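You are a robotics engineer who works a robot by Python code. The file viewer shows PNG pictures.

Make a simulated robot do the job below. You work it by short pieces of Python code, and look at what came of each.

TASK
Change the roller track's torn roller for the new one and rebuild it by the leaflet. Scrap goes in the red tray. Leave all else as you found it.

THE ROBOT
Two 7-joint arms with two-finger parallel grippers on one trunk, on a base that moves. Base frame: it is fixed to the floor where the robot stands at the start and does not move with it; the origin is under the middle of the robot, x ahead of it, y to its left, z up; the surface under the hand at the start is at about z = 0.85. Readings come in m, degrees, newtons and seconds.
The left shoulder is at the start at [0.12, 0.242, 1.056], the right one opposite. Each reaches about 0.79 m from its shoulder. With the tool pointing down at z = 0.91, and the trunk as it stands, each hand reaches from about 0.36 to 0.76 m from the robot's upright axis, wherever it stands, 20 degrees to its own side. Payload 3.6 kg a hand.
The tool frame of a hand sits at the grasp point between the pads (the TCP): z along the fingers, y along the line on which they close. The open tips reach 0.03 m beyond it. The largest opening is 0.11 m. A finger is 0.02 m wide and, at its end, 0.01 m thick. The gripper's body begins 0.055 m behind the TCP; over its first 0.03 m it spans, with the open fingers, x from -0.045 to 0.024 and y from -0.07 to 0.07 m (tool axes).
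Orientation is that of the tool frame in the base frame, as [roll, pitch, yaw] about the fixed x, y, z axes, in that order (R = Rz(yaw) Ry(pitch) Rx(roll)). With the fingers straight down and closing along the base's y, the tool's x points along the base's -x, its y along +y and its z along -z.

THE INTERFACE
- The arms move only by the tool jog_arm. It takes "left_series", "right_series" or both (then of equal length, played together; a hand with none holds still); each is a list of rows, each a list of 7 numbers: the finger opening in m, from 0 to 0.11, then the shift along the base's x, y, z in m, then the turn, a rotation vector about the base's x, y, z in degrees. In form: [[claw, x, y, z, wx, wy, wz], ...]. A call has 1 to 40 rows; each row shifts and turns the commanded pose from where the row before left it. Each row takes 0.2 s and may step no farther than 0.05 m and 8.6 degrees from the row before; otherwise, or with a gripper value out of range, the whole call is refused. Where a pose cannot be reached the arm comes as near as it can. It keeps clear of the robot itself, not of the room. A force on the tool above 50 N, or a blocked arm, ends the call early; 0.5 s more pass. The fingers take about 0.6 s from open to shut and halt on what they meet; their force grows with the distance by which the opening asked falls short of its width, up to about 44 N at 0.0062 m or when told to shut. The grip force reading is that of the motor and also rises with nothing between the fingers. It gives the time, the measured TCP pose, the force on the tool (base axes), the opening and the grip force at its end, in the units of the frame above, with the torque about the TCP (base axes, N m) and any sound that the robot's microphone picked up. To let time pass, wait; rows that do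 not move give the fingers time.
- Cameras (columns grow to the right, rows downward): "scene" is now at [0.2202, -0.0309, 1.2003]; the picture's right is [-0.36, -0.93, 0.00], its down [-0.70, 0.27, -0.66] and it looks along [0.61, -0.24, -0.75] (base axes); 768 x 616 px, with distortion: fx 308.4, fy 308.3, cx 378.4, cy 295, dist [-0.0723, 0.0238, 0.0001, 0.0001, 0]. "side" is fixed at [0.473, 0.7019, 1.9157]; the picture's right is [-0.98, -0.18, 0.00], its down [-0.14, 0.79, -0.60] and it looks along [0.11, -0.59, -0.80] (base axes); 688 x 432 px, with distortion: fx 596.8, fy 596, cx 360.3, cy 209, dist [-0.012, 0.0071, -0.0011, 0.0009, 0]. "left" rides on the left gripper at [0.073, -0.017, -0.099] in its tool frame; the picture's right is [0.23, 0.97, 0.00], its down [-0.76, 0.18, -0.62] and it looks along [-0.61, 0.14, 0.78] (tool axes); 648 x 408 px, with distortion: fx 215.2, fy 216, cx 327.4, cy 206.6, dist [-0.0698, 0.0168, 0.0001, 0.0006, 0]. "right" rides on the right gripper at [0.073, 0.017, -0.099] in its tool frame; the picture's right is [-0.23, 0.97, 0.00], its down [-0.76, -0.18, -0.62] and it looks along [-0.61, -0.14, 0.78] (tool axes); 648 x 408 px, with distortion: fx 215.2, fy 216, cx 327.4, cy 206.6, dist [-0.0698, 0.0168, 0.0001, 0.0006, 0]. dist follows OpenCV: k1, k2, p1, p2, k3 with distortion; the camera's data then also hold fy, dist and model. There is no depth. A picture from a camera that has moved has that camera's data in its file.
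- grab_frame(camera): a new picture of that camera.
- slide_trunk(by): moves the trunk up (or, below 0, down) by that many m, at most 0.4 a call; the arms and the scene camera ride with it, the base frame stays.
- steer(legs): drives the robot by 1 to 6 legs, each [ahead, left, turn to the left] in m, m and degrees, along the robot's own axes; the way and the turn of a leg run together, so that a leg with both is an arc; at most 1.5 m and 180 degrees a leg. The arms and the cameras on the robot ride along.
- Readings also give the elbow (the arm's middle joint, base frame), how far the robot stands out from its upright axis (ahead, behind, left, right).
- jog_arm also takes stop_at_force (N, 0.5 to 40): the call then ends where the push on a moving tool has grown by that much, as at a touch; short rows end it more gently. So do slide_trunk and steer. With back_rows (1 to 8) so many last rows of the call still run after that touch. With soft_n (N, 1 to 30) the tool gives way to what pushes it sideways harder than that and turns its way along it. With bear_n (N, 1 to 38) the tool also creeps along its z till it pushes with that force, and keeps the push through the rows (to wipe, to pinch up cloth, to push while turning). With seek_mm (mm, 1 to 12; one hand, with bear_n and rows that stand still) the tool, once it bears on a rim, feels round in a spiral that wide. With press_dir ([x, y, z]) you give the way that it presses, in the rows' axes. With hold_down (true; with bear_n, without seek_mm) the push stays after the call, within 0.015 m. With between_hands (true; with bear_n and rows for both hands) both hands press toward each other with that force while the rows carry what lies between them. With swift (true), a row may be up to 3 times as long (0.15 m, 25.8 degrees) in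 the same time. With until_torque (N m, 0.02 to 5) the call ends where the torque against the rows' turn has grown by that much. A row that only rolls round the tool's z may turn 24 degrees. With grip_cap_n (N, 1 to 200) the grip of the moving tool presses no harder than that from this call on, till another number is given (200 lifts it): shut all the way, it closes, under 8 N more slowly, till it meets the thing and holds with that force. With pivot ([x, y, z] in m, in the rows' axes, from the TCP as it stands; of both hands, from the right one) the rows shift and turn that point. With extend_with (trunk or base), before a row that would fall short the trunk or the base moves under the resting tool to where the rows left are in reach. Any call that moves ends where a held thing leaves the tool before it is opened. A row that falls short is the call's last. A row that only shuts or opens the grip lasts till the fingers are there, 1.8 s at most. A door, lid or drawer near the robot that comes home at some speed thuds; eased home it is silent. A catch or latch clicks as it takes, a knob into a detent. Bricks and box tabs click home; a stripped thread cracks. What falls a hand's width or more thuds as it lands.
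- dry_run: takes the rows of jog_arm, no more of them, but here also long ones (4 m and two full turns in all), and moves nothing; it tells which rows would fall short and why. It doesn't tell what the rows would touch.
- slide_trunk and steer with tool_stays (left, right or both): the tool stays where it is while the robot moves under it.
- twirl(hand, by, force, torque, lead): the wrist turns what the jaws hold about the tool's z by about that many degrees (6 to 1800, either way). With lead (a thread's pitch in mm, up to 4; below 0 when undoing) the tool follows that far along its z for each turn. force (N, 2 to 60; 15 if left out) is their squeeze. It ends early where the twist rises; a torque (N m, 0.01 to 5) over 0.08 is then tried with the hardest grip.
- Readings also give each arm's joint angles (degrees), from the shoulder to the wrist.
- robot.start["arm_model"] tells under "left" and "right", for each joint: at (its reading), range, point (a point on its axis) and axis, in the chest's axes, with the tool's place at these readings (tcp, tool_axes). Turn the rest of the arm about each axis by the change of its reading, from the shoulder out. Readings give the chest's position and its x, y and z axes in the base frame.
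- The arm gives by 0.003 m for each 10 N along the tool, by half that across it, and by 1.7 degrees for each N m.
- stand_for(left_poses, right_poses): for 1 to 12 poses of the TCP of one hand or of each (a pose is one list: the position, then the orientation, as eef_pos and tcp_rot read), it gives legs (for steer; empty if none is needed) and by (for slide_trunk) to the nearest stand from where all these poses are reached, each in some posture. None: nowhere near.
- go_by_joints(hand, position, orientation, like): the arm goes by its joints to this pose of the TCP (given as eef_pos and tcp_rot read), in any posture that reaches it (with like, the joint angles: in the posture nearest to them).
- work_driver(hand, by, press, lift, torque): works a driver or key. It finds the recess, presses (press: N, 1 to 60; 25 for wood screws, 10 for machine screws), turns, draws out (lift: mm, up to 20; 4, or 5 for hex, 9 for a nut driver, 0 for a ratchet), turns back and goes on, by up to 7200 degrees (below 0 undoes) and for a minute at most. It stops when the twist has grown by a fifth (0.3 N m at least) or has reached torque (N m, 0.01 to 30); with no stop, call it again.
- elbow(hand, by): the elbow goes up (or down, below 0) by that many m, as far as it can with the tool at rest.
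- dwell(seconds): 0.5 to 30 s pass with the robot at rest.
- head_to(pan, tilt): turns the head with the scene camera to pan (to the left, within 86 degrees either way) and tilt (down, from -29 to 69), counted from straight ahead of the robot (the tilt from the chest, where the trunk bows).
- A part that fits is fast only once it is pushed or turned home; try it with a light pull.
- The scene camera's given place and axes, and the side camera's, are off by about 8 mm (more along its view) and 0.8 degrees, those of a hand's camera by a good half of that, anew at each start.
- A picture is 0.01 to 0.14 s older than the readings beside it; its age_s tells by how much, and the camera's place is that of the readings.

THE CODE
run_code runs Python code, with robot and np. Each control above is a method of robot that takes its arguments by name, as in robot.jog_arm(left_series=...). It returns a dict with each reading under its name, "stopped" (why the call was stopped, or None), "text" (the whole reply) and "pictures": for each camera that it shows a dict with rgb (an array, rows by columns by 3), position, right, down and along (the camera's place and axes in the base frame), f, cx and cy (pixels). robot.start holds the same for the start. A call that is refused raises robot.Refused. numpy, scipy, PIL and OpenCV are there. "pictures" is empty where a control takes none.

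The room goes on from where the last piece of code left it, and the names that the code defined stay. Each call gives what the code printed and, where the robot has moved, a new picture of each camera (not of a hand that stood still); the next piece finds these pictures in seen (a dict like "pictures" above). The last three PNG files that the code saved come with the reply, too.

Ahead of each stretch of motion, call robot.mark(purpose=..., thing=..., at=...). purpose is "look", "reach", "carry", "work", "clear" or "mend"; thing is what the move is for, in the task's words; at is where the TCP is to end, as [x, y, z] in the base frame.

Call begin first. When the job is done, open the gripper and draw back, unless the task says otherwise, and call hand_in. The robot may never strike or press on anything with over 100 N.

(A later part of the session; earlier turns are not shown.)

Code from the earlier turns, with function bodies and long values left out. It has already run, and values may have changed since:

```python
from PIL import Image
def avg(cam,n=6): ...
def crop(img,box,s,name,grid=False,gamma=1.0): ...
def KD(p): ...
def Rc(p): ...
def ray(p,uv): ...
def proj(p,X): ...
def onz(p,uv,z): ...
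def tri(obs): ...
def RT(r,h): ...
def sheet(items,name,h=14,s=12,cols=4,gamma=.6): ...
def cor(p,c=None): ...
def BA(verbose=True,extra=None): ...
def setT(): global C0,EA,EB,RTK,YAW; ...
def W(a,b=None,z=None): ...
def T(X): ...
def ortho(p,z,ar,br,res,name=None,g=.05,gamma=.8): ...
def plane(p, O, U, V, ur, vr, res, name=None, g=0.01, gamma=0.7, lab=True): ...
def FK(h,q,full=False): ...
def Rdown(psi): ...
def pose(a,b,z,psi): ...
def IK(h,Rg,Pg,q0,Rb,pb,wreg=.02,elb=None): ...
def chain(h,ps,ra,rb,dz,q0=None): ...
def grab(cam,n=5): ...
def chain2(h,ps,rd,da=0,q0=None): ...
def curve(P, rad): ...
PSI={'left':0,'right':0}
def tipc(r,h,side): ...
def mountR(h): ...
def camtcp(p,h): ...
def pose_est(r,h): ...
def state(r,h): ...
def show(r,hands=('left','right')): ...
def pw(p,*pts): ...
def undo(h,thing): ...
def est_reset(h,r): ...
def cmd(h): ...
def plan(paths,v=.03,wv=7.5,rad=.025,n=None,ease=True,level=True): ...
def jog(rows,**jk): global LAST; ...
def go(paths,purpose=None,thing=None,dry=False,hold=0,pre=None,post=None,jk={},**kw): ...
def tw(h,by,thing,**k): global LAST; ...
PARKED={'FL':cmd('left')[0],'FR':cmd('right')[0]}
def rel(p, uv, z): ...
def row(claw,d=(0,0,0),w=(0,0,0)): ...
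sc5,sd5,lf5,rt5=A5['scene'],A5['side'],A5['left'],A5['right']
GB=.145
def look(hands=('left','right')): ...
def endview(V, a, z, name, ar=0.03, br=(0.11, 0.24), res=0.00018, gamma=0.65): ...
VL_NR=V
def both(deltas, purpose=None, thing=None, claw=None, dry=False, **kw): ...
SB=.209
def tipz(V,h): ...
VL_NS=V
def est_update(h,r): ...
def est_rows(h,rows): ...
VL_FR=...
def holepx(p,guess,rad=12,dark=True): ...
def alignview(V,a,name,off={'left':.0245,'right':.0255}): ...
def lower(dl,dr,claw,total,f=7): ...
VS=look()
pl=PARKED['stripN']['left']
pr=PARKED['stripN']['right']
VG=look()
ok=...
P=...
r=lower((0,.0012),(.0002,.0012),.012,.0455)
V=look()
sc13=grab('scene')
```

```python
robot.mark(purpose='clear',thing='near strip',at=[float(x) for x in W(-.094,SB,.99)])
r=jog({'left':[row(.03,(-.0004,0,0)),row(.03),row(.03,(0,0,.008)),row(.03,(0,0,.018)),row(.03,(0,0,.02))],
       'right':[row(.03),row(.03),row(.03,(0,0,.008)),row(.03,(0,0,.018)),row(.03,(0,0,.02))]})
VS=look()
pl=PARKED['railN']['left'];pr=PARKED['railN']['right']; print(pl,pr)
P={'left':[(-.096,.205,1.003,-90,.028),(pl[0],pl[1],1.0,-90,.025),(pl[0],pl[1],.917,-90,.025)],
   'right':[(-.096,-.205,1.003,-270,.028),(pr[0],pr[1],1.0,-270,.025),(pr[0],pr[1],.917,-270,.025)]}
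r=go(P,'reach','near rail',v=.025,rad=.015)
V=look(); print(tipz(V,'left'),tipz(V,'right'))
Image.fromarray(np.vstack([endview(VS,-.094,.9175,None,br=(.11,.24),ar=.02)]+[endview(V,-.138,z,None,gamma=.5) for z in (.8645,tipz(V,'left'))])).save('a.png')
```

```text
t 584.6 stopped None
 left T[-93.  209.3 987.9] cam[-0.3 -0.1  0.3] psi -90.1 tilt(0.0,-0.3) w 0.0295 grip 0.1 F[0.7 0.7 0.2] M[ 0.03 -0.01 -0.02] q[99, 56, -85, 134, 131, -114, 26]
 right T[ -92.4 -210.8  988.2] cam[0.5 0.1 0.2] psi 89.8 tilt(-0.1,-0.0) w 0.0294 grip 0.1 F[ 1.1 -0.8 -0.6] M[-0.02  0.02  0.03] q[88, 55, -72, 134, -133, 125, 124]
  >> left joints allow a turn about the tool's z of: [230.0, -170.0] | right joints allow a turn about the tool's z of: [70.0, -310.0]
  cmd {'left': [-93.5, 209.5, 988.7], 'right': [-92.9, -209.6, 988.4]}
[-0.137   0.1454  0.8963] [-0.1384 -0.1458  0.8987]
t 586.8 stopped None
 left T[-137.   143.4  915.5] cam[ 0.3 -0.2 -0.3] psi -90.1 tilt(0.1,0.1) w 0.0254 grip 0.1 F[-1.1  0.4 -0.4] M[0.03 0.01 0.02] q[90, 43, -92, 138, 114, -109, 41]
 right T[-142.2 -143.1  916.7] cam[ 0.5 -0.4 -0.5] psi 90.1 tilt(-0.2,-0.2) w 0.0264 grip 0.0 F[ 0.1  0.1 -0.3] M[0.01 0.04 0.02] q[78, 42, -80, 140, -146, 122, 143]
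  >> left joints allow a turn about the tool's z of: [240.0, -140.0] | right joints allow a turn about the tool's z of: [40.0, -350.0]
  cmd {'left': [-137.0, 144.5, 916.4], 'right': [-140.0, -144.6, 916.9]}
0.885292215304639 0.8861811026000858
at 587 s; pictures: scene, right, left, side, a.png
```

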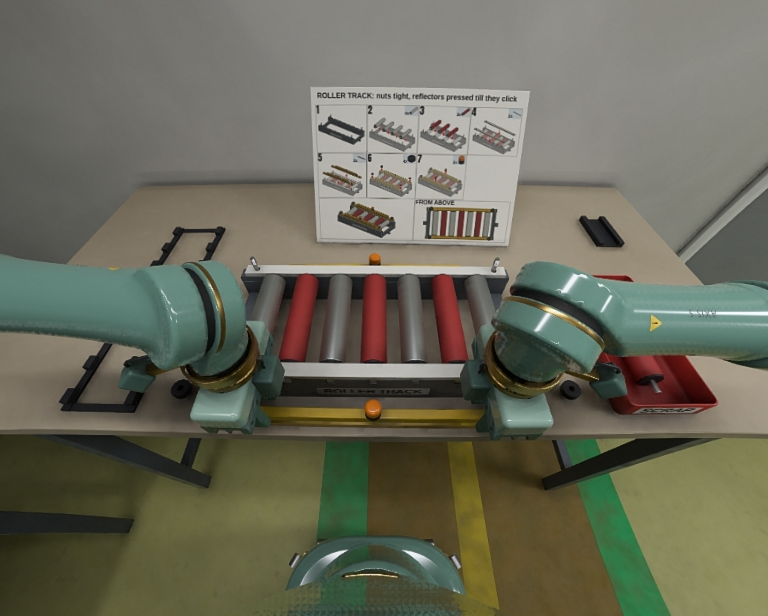

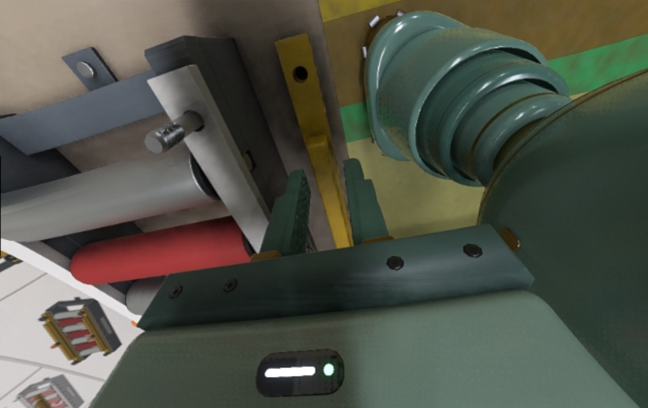

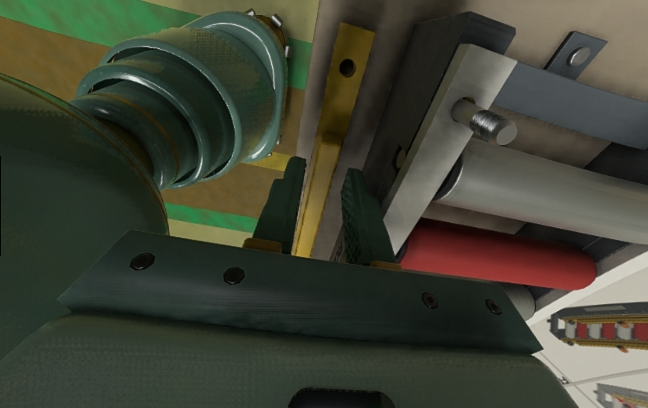

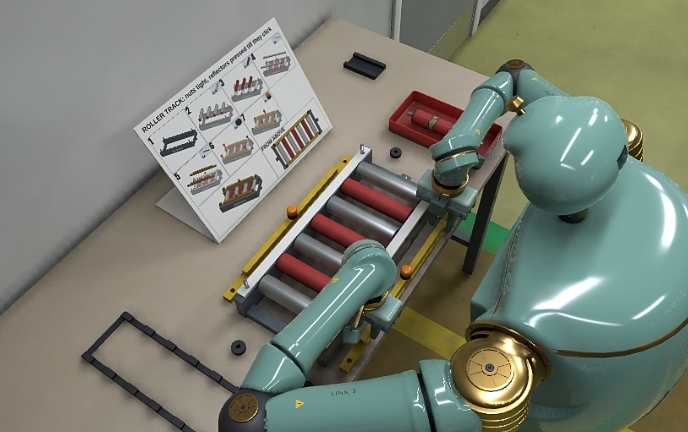

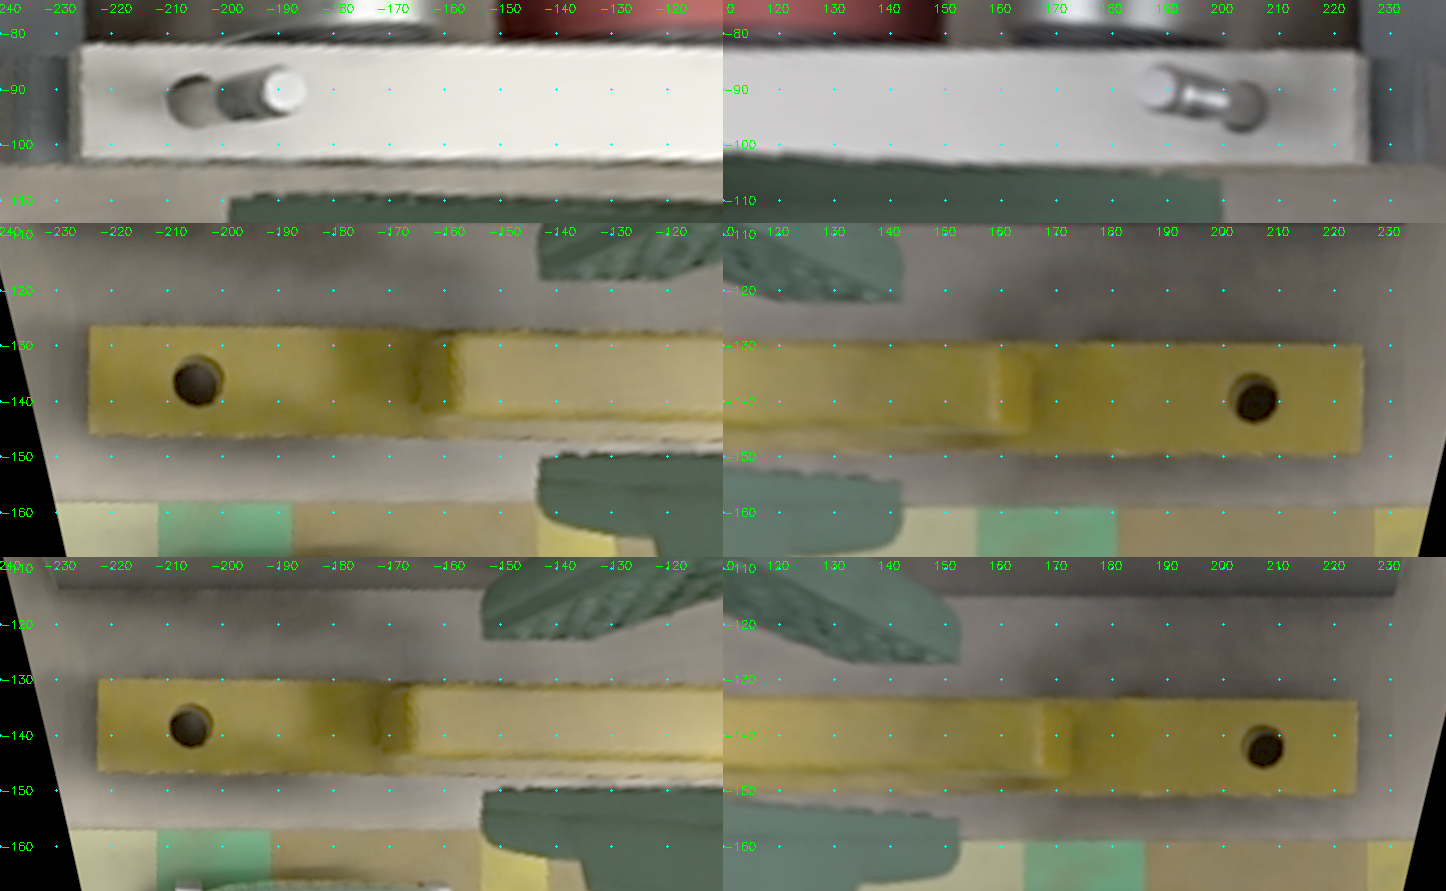

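```python
robot.mark(purpose='reach',thing='near rail',at=[float(x) for x in W(-.137,GB,.899)])
r=jog({'left':[row(.025,(-.0006,0,-.003)),row(.025,(0,0,-.009)),row(.022,(0,0,-.005)),row(.022),row(.006),row(.006),row(.006)],
       'right':[row(.025,(.0016,0,-.003)),row(.025,(0,0,-.009)),row(.022,(0,0,-.0055)),row(.022),row(.006),row(.006),row(.006)]})
ok=all(.011<r[h+'_width']<.016 and r[h+'_finger_force']>15 for h in ('left','right')); print(ok)
def railview(V,a,name,off):
    ims=[]
    for h,s in (('left',1),('right',-1)):
        z=T(camtcp(V[h],h)[1])[2]
        ur=(-.24,-.19) if s>0 else (.19,.24)
        ims.append(np.vstack([plane(V[h],(0,0,zz),(0,-1,0),(1,0,0),ur,(a-.016,a+.016),.00008,g=.005,gamma=.6) for zz in (z-off,.947,.91)]))
    Image.fromarray(np.hstack(ims)).save(name)
if ok:
    P={}
    for h,at in (('left',-.0938),('right',-.0938)):
        p,psi,R=cmd(h); psi+=360*round((PSI[h]-psi)/360)
        P[h]=[(p[0],p[1],1.014,psi),(at,p[1],1.014,psi),(at,p[1],p[2]+.102,psi)]
    r=go(P,'carry','near rail',v=.02,rad=.012,level=False,hold=2)
    V=look(); railview(V,-.094,'a.png',.0345); railview(VL_NR,-.094,'b.png',.0325)
```

```text
t 588.6 stopped None
 left T[-137.6  145.6  899.5] cam[ 0.8 -0.2  0.6] psi -90.1 tilt(0.0,0.0) w 0.0136 grip 36.4 F[-1.  -0.7 -0.3] M[0.02 0.02 0.  ] q[87, 43, -93, 138, 110, -109, 40]
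 right T[-140.  -143.   899.8] cam[ 1.3 -0.9 -0. ] psi 90.0 tilt(0.2,-0.1) w 0.0137 grip 31.6 F[ 0.2  0.3 -0.1] M[ 0.01 -0.01 -0.06] q[76, 42, -82, 138, -149, 120, 143]
  >> left joints allow a turn about the tool's z of: [240.0, -140.0] | right joints allow a turn about the tool's z of: [40.0, -350.0]
  cmd {'left': [-137.6, 144.9, 899.4], 'right': [-139.0, -144.1, 899.5]}
True
t 591.2 stopped None
 left T[ -93.5  144.4 1001.1] cam[ 0.2 -0.1  0.6] psi -90.1 tilt(0.0,-0.1) w 0.0136 grip 37.1 F[-0.5 -3.5 -0.6] M[-0.01  0.03  0.05] q[103, 42, -86, 131, 133, -114, 36]
 right T[ -93.8 -144.8 1002.4] cam[ 0.  -0.3 -0.4] psi 90.1 tilt(0.2,-0.1) w 0.0137 grip 31.7 F[ 0.7  4.2 -1.8] M[-0.12 -0.03 -0.04] q[91, 41, -73, 131, -134, 130, 132]
  >> left joints allow a turn about the tool's z of: [240.0, -180.0] | right joints allow a turn about the tool's z of: [60.0, -320.0]
  cmd {'left': [-93.8, 144.9, 1001.4], 'right': [-93.8, -144.1, 1001.5]}
at 591 s; pictures: scene, right, left, side, a.png, b.png
```

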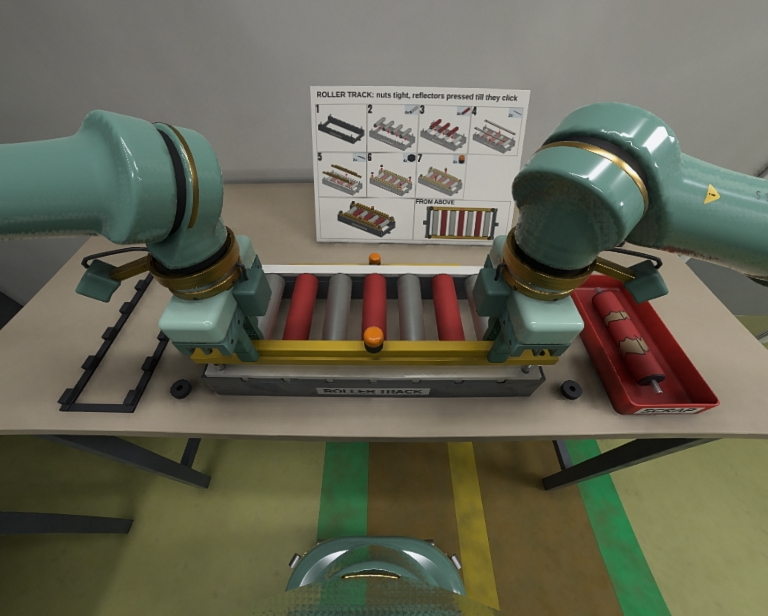

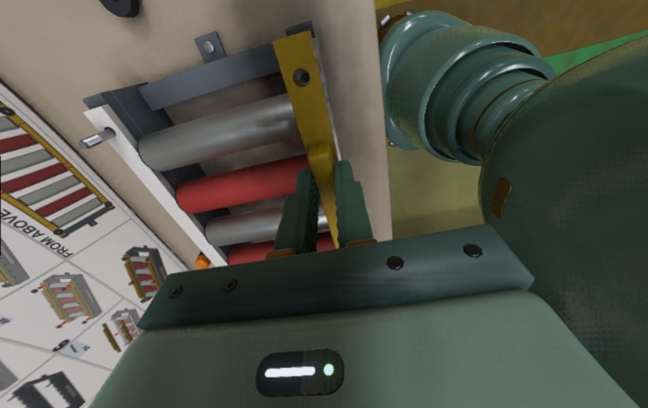

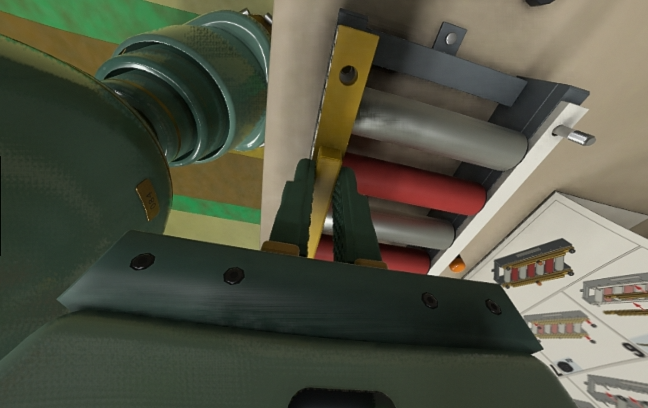

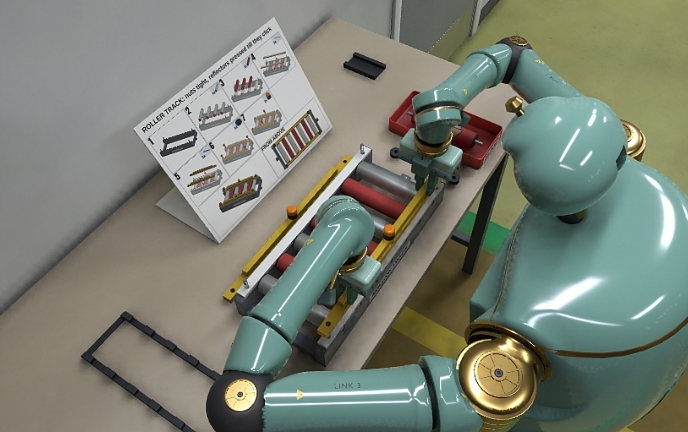

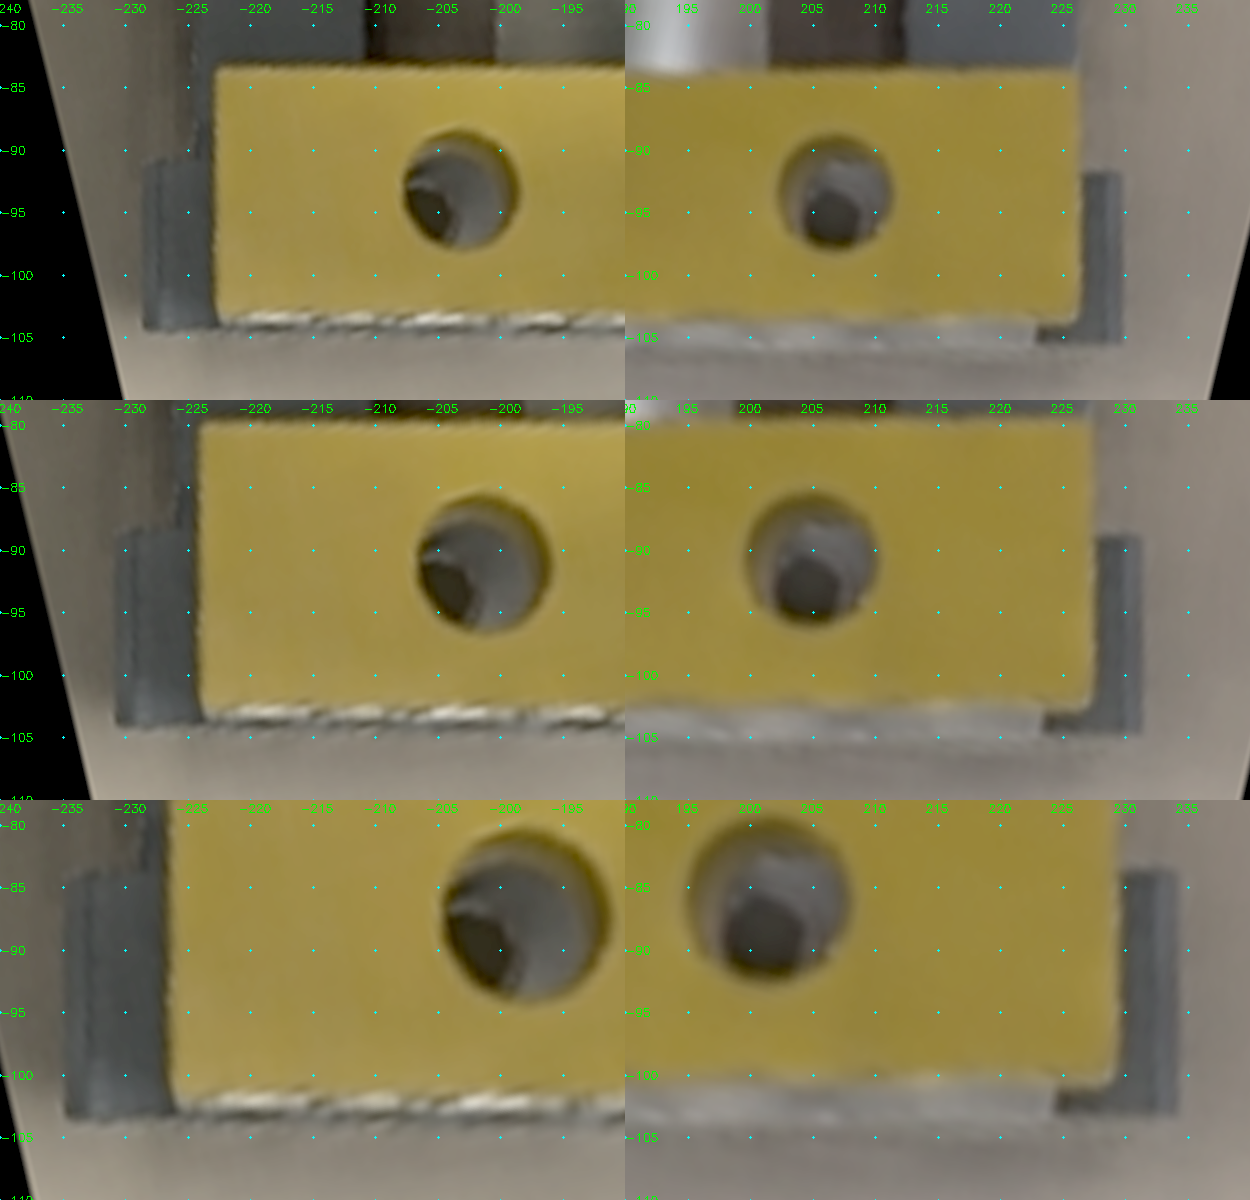

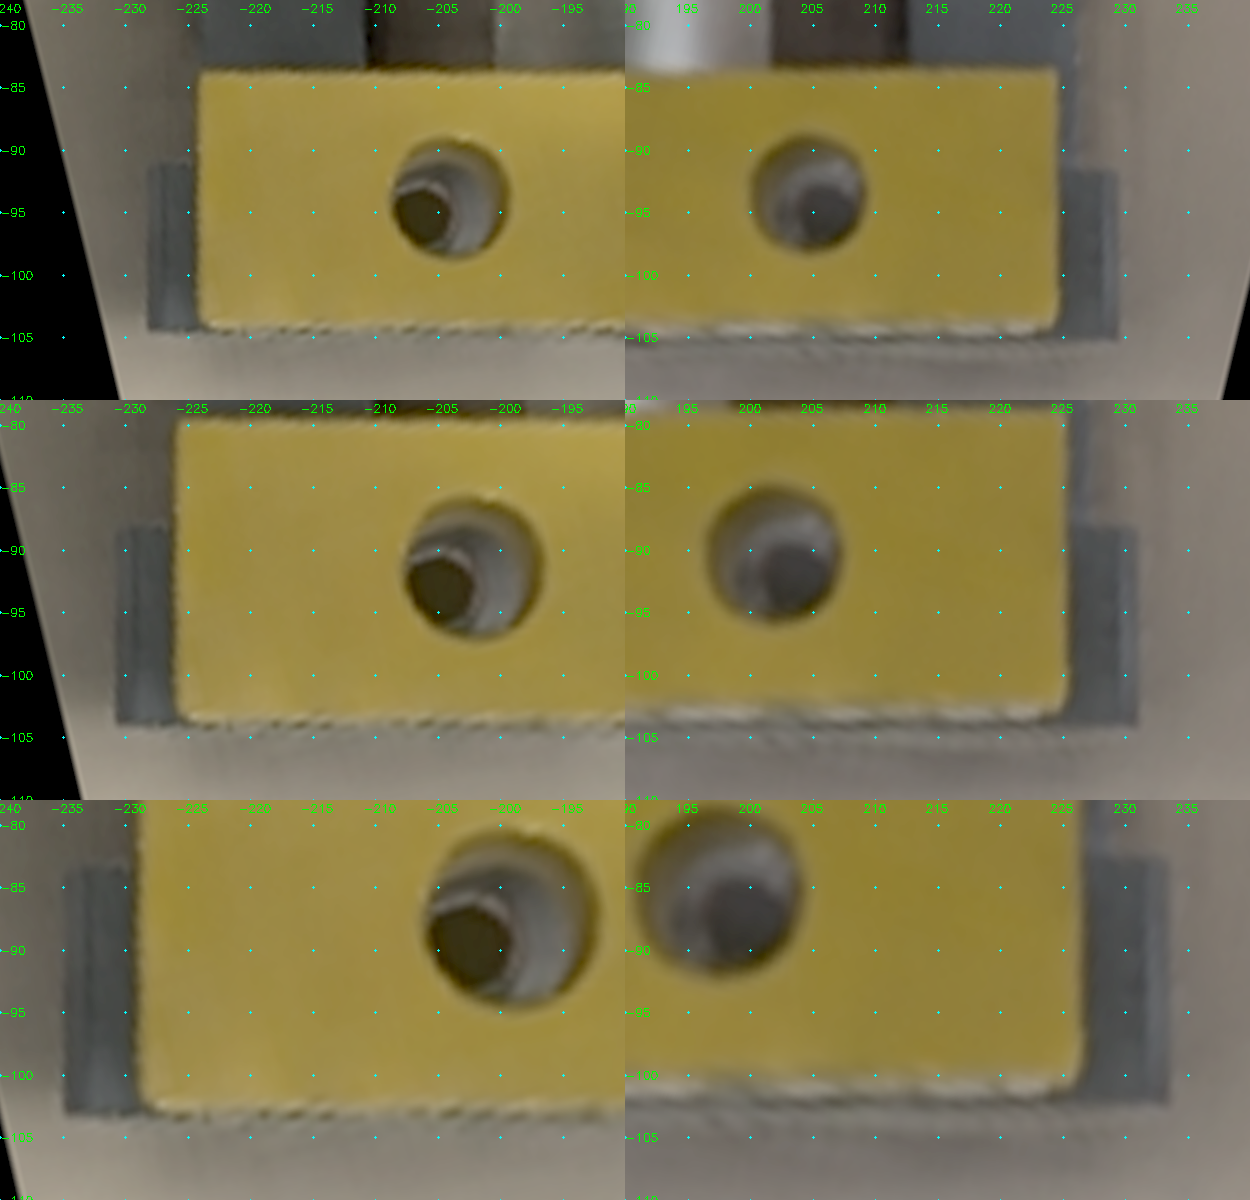

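```python
r=lower((-.0005,.002),(0,.002),.006,.0385,f=8)
V=look()
Image.fromarray(endview(V,-.094,.932,None)).save('a.png')
sc13=grab('scene')
plane(sc13,(-.104,0,0),(0,-1,0),(0,0,1),(-.25,.25),(.89,.99),.00033,'b.png',g=.02);
```

```text
t 594.2 stopped stopped in row 13 (left hand): the force on the tool changed by as much as was asked; the commanded pose now lies on the row's line, as far along as the tool got
 left T[-93.5 146.9 969.1] cam[ 0.1 -0.   0.2] psi -90.1 tilt(0.0,0.2) w 0.0136 grip 37.2 F[-0.8  0.1 -1.5] M[-0.14 -0.03 -0.15] q[98, 43, -88, 131, 127, -112, 34]
 right T[ -93.2 -141.7  970.5] cam[ 0.3 -0.4  0.6] psi 90.0 tilt(0.2,0.3) w 0.0137 grip 32.2 F[ 0.2 -0.   2.1] M[0.18 0.05 0.02] q[87, 41, -75, 131, -138, 126, 134]
  >> left joints allow a turn about the tool's z of: [240.0, -170.0] | right joints allow a turn about the tool's z of: [60.0, -320.0] | stopped in row 13 (left hand): the force on the tool changed by as much as was asked; the commanded pose now lies on the row's line, as far along as the tool got
  cmd {'left': [-94.3, 146.9, 969.1], 'right': [-93.8, -142.1, 970.5]}
at 594 s; pictures: scene, right, left, side, a.png, b.png
```

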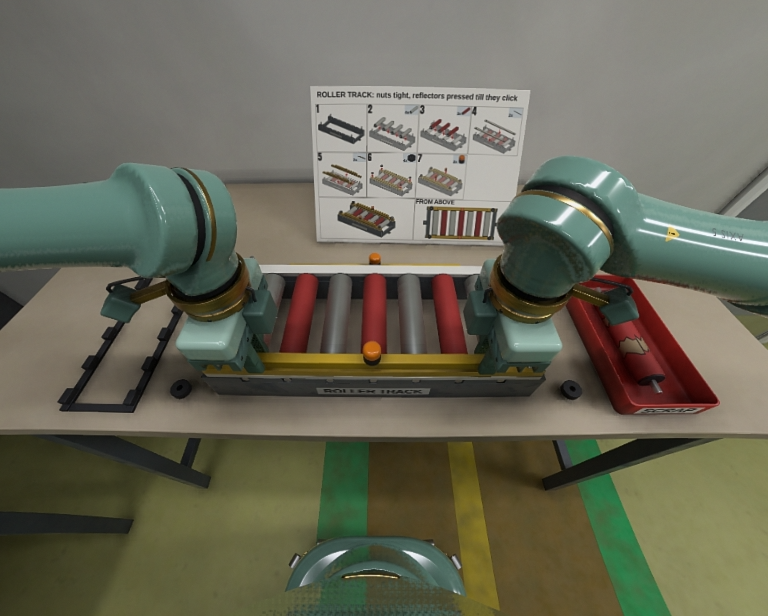

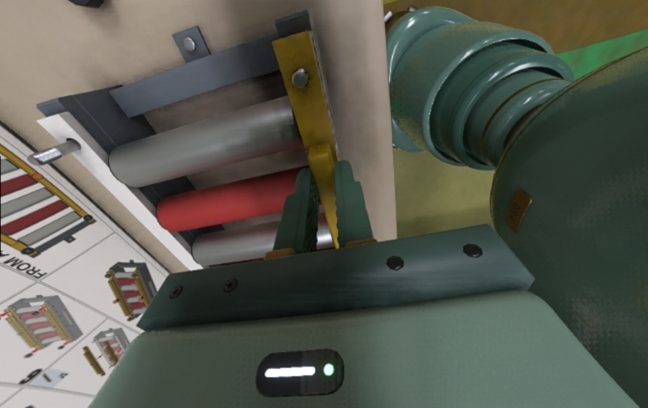

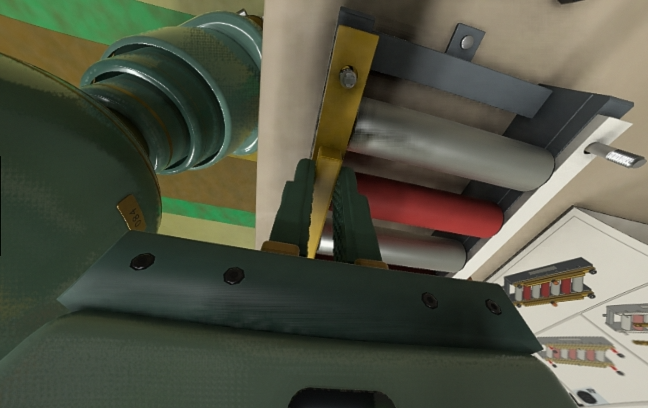

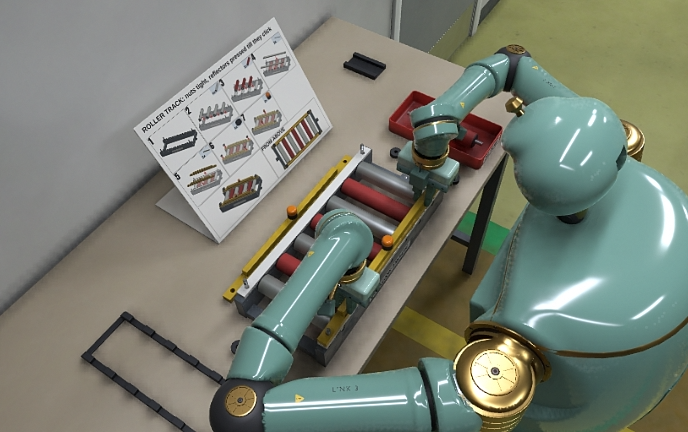

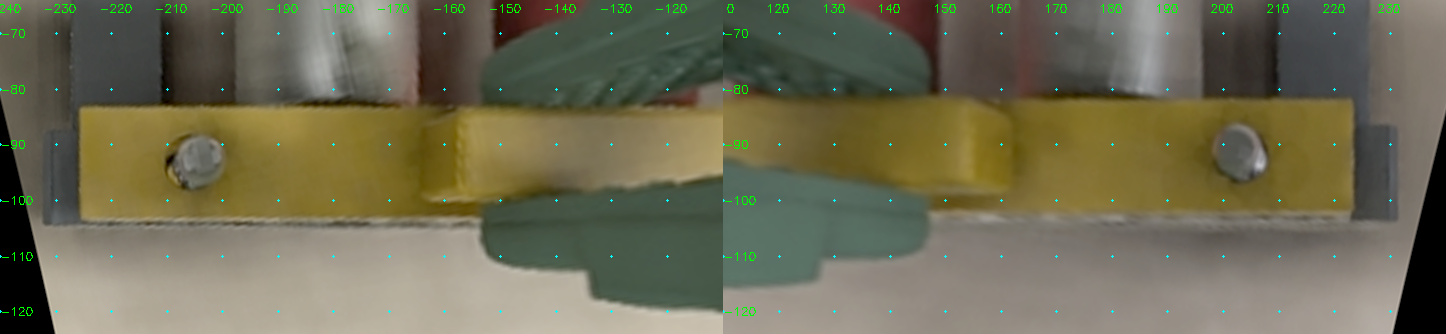

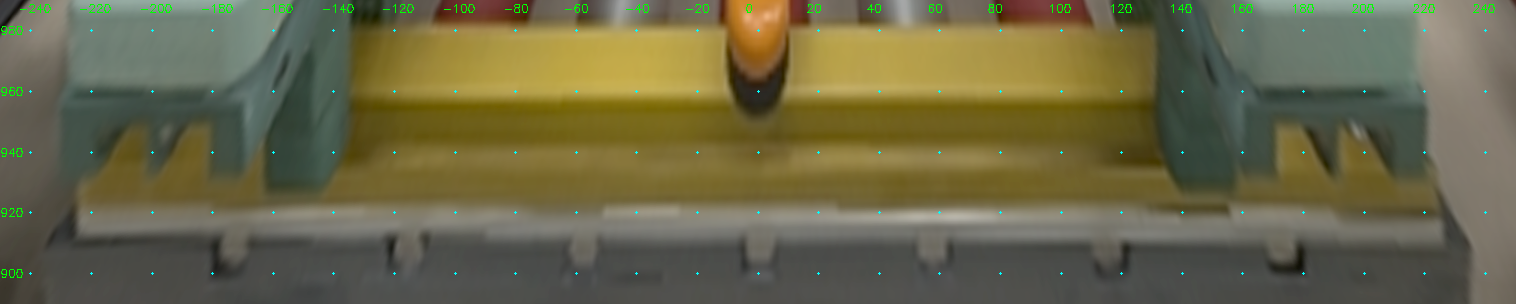

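```python
robot.mark(purpose='clear',thing='near rail',at=[float(x) for x in W(-.094,GB,1.0)])
r=jog({h:[row(.006,(0,0,-.0012)),row(.026),row(.026),row(.026,(0,0,.008)),row(.026,(0,0,.018))] for h in ('left','right')})
pl=PARKED['railF']['left'];pr=PARKED['railF']['right']; print(pl,pr)
P={'left':[(-.09,.146,1.01,-90,.026),(pl[0],pl[1],1.01,-90,.026),(pl[0],pl[1],.917,-90,.026)],
   'right':[(-.09,-.144,1.01,-270,.026),(pr[0],pr[1],1.01,-270,.026),(pr[0],pr[1],.917,-270,.026)]}
r=go(P,'reach','far rail',v=.028,rad=.02)
V=look(); print(tipz(V,'left'),tipz(V,'right'))
Image.fromarray(np.vstack([endview(V,.14,z,None,gamma=.5) for z in (.8625,tipz(V,'left'))])).save('a.png')
sc14=grab('scene')
Image.fromarray(np.vstack([plane(p,(-.104,0,0),(0,-1,0),(0,0,1),(-.25,.25),(.89,1.0),.00033,None,g=.02) for p in (sc5,sc14)])).save('b.png')
```

```text
t 595.9 stopped None
 left T[-93.1 148.5 994.9] cam[ 0.1  0.2 -0.3] psi -90.2 tilt(-0.1,0.1) w 0.0254 grip 0.1 F[ 0.2 -0.1  0.6] M[0.01 0.05 0.02] q[103, 43, -87, 131, 132, -113, 35]
 right T[ -93.  -142.3  996.7] cam[0.4 1.  0.3] psi 90.0 tilt(0.2,0.2) w 0.0258 grip 0.1 F[-0.1 -0.  -0.3] M[-0.01  0.02  0.  ] q[90, 41, -73, 131, -135, 129, 133]
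  >> left joints allow a turn about the tool's z of: [240.0, -180.0] | right joints allow a turn about the tool's z of: [60.0, -320.0]
  cmd {'left': [-93.7, 147.7, 994.3], 'right': [-93.4, -142.2, 995.8]}
[0.14   0.1458 0.897 ] [ 0.1397 -0.1444  0.8978]
t 599.2 stopped None
 left T[141.  143.2 918.3] cam[-0.1  0.1 -0.3] psi -90.2 tilt(-0.2,0.1) w 0.0254 grip 0.0 F[ 0.3  0.  -0.6] M[-0.    0.01 -0.01] q[89, 21, -80, 67, 115, -112, -8]
 right T[ 140.6 -144.2  916.1] cam[ 0.5  0.2 -0.9] psi 90.1 tilt(-0.1,0.1) w 0.0258 grip 0.1 F[-0.2  0.3  0. ] M[-0.01 -0.01  0.01] q[90, 22, -82, 68, -135, 110, 100]
  >> left joints allow a turn about the tool's z of: [170.0, -190.0] | right joints allow a turn about the tool's z of: [80.0, -280.0]
  cmd {'left': [140.4, 144.6, 917.5], 'right': [140.1, -144.3, 916.6]}
0.8880008609109972 0.8852400503625186
at 599 s; pictures: scene, right, left, side, a.png, b.png
```

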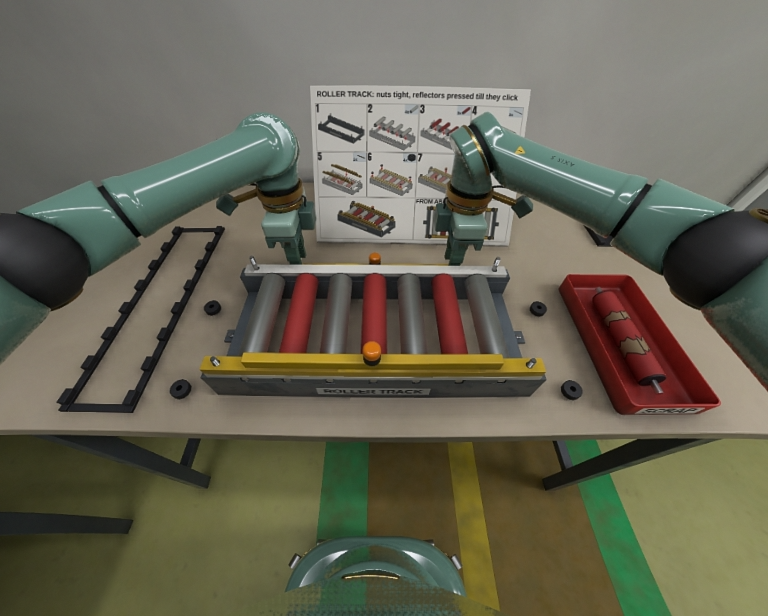

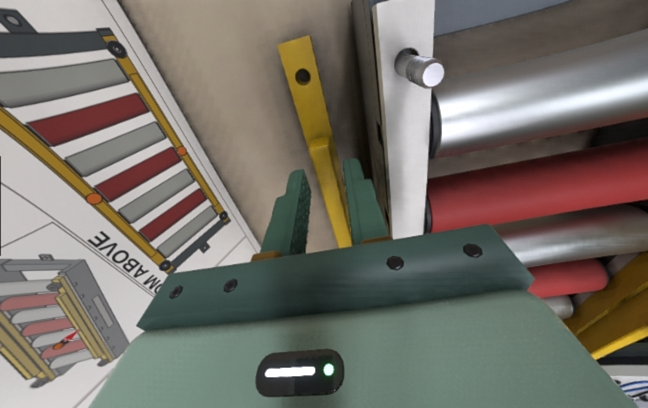

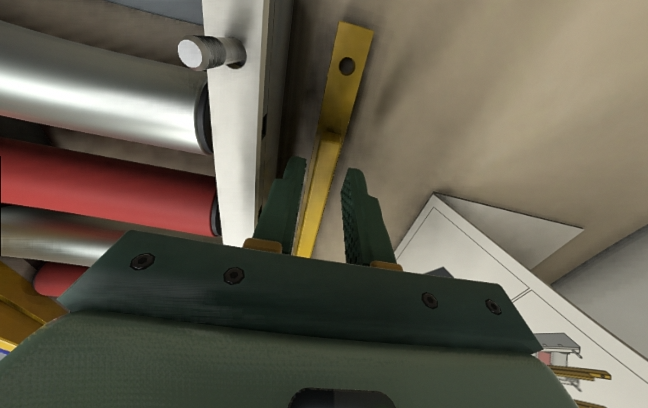

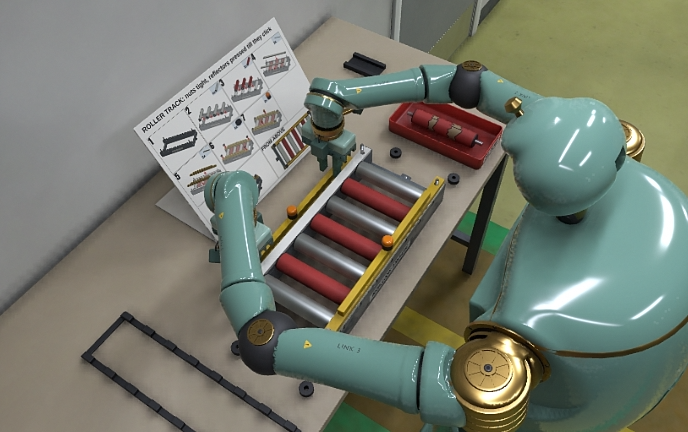

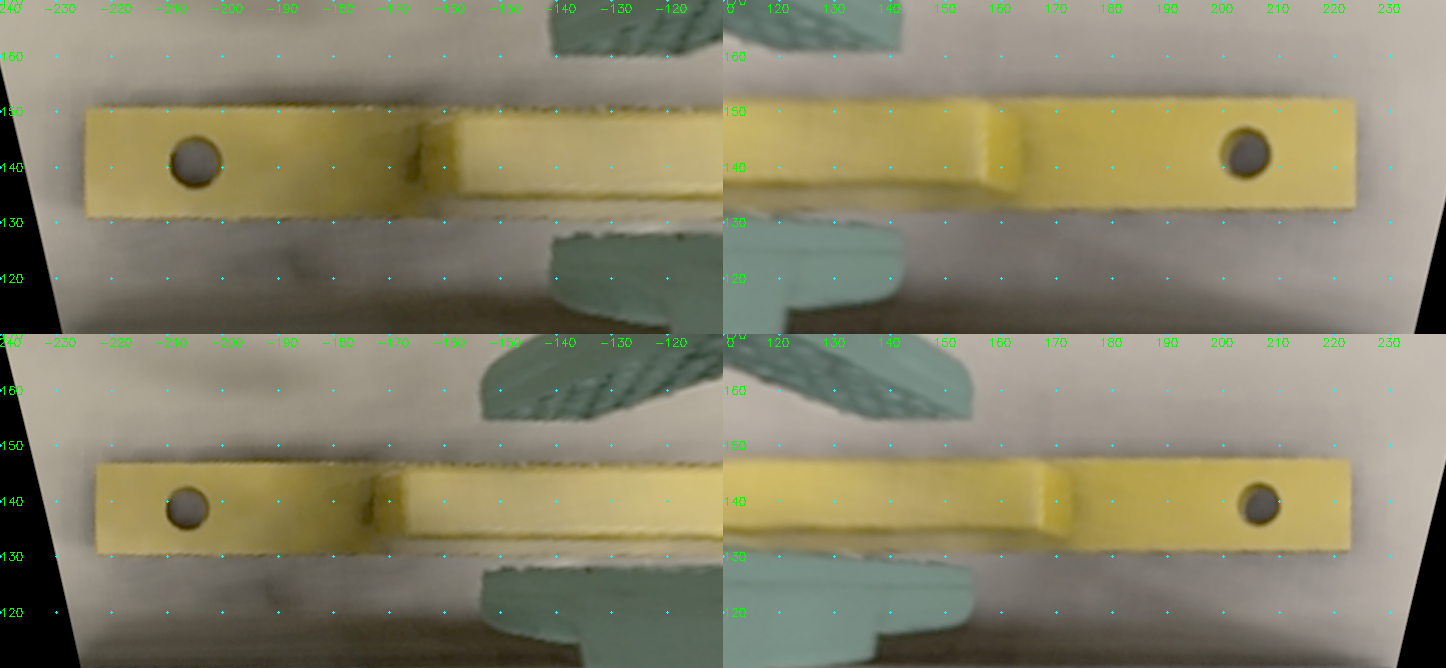

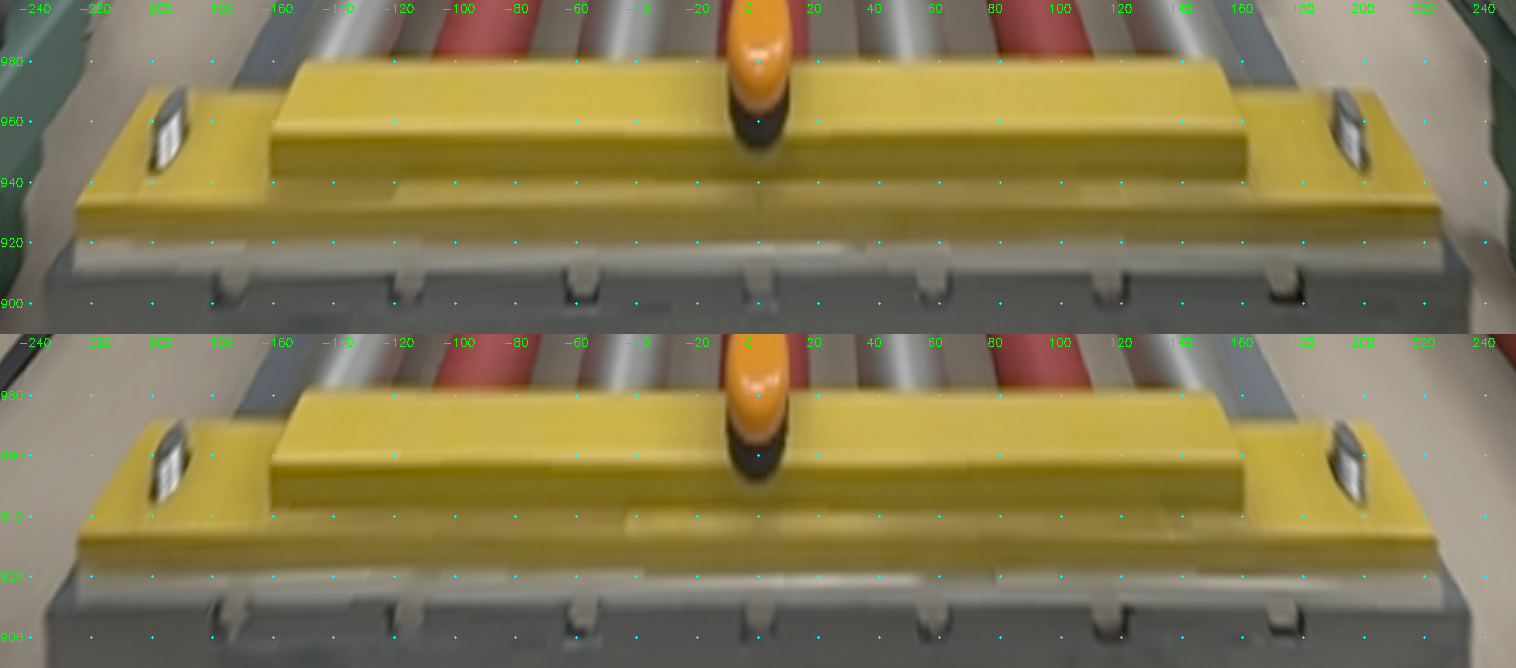

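```python
robot.mark(purpose='reach',thing='far rail',at=[float(x) for x in W(.14,GB,.8975)])
r=jog({'left':[row(.026,(-.0004,0,-.005)),row(.026,(0,0,-.010)),row(.022,(0,0,-.005)),row(.022),row(.006),row(.006),row(.006)],
       'right':[row(.026,(.0003,0,-.005)),row(.026,(0,0,-.009)),row(.022,(0,0,-.005)),row(.022),row(.006),row(.006),row(.006)]})
ok=all(.011<r[h+'_width']<.016 and r[h+'_finger_force']>15 for h in ('left','right')); print(ok)
if ok:
    P={}
    for h,at in (('left',.0936),('right',.0932)):
        p,psi,R=cmd(h); psi+=360*round((PSI[h]-psi)/360)
        P[h]=[(p[0],p[1],1.013,psi),(at,p[1],1.013,psi),(at,p[1],p[2]+.102,psi)]
    r=go(P,'carry','far rail',v=.02,rad=.012,level=False,hold=2)
    V=look(); railview(V,.094,'a.png',.035); railview(VL_FR,.094,'b.png',.0345)
```

```text
t 600.9 stopped None
 left T[138.5 144.6 897.1] cam[ 0.7 -0.3 -0.2] psi -90.1 tilt(0.2,0.1) w 0.0135 grip 28.8 F[ 0.7 -0.8  1.8] M[-0.03  0.08  0.03] q[87, 21, -80, 68, 112, -110, -9]
 right T[ 140.  -143.5  897.8] cam[ 0.2 -0.6 -0.6] psi 90.1 tilt(-0.0,0.1) w 0.0134 grip 36.6 F[-1.  -0.2  0.9] M[ 0.01 -0.09 -0.02] q[88, 21, -82, 67, -136, 108, 100]
  >> left joints allow a turn about the tool's z of: [170.0, -190.0] | right joints allow a turn about the tool's z of: [80.0, -280.0]
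  cmd {'left': [139.5, 144.6, 897.4], 'right': [140.2, -144.0, 897.7]}
True
t 603.5 stopped None
 left T[ 93.5 145.7 997.2] cam[ 0.3 -0.4  1.4] psi -90.1 tilt(-0.0,0.2) w 0.0135 grip 28.7 F[-0.9  3.4 -1.5] M[0.02 0.06 0.  ] q[99, 28, -82, 84, 129, -120, 7]
 right T[  94.  -144.2  998.2] cam[ 0.1 -0.1 -0.5] psi 89.8 tilt(-0.1,0.0) w 0.0134 grip 36.7 F[ 0.5 -3.6 -0.2] M[-0.   -0.1  -0.15] q[99, 28, -82, 84, -133, 120, 105]
  >> left joints allow a turn about the tool's z of: [200.0, -200.0] | right joints allow a turn about the tool's z of: [80.0, -280.0]
  cmd {'left': [93.6, 144.6, 999.4], 'right': [93.2, -144.0, 999.7]}
at 604 s; pictures: scene, right, left, side, a.png, b.png
```

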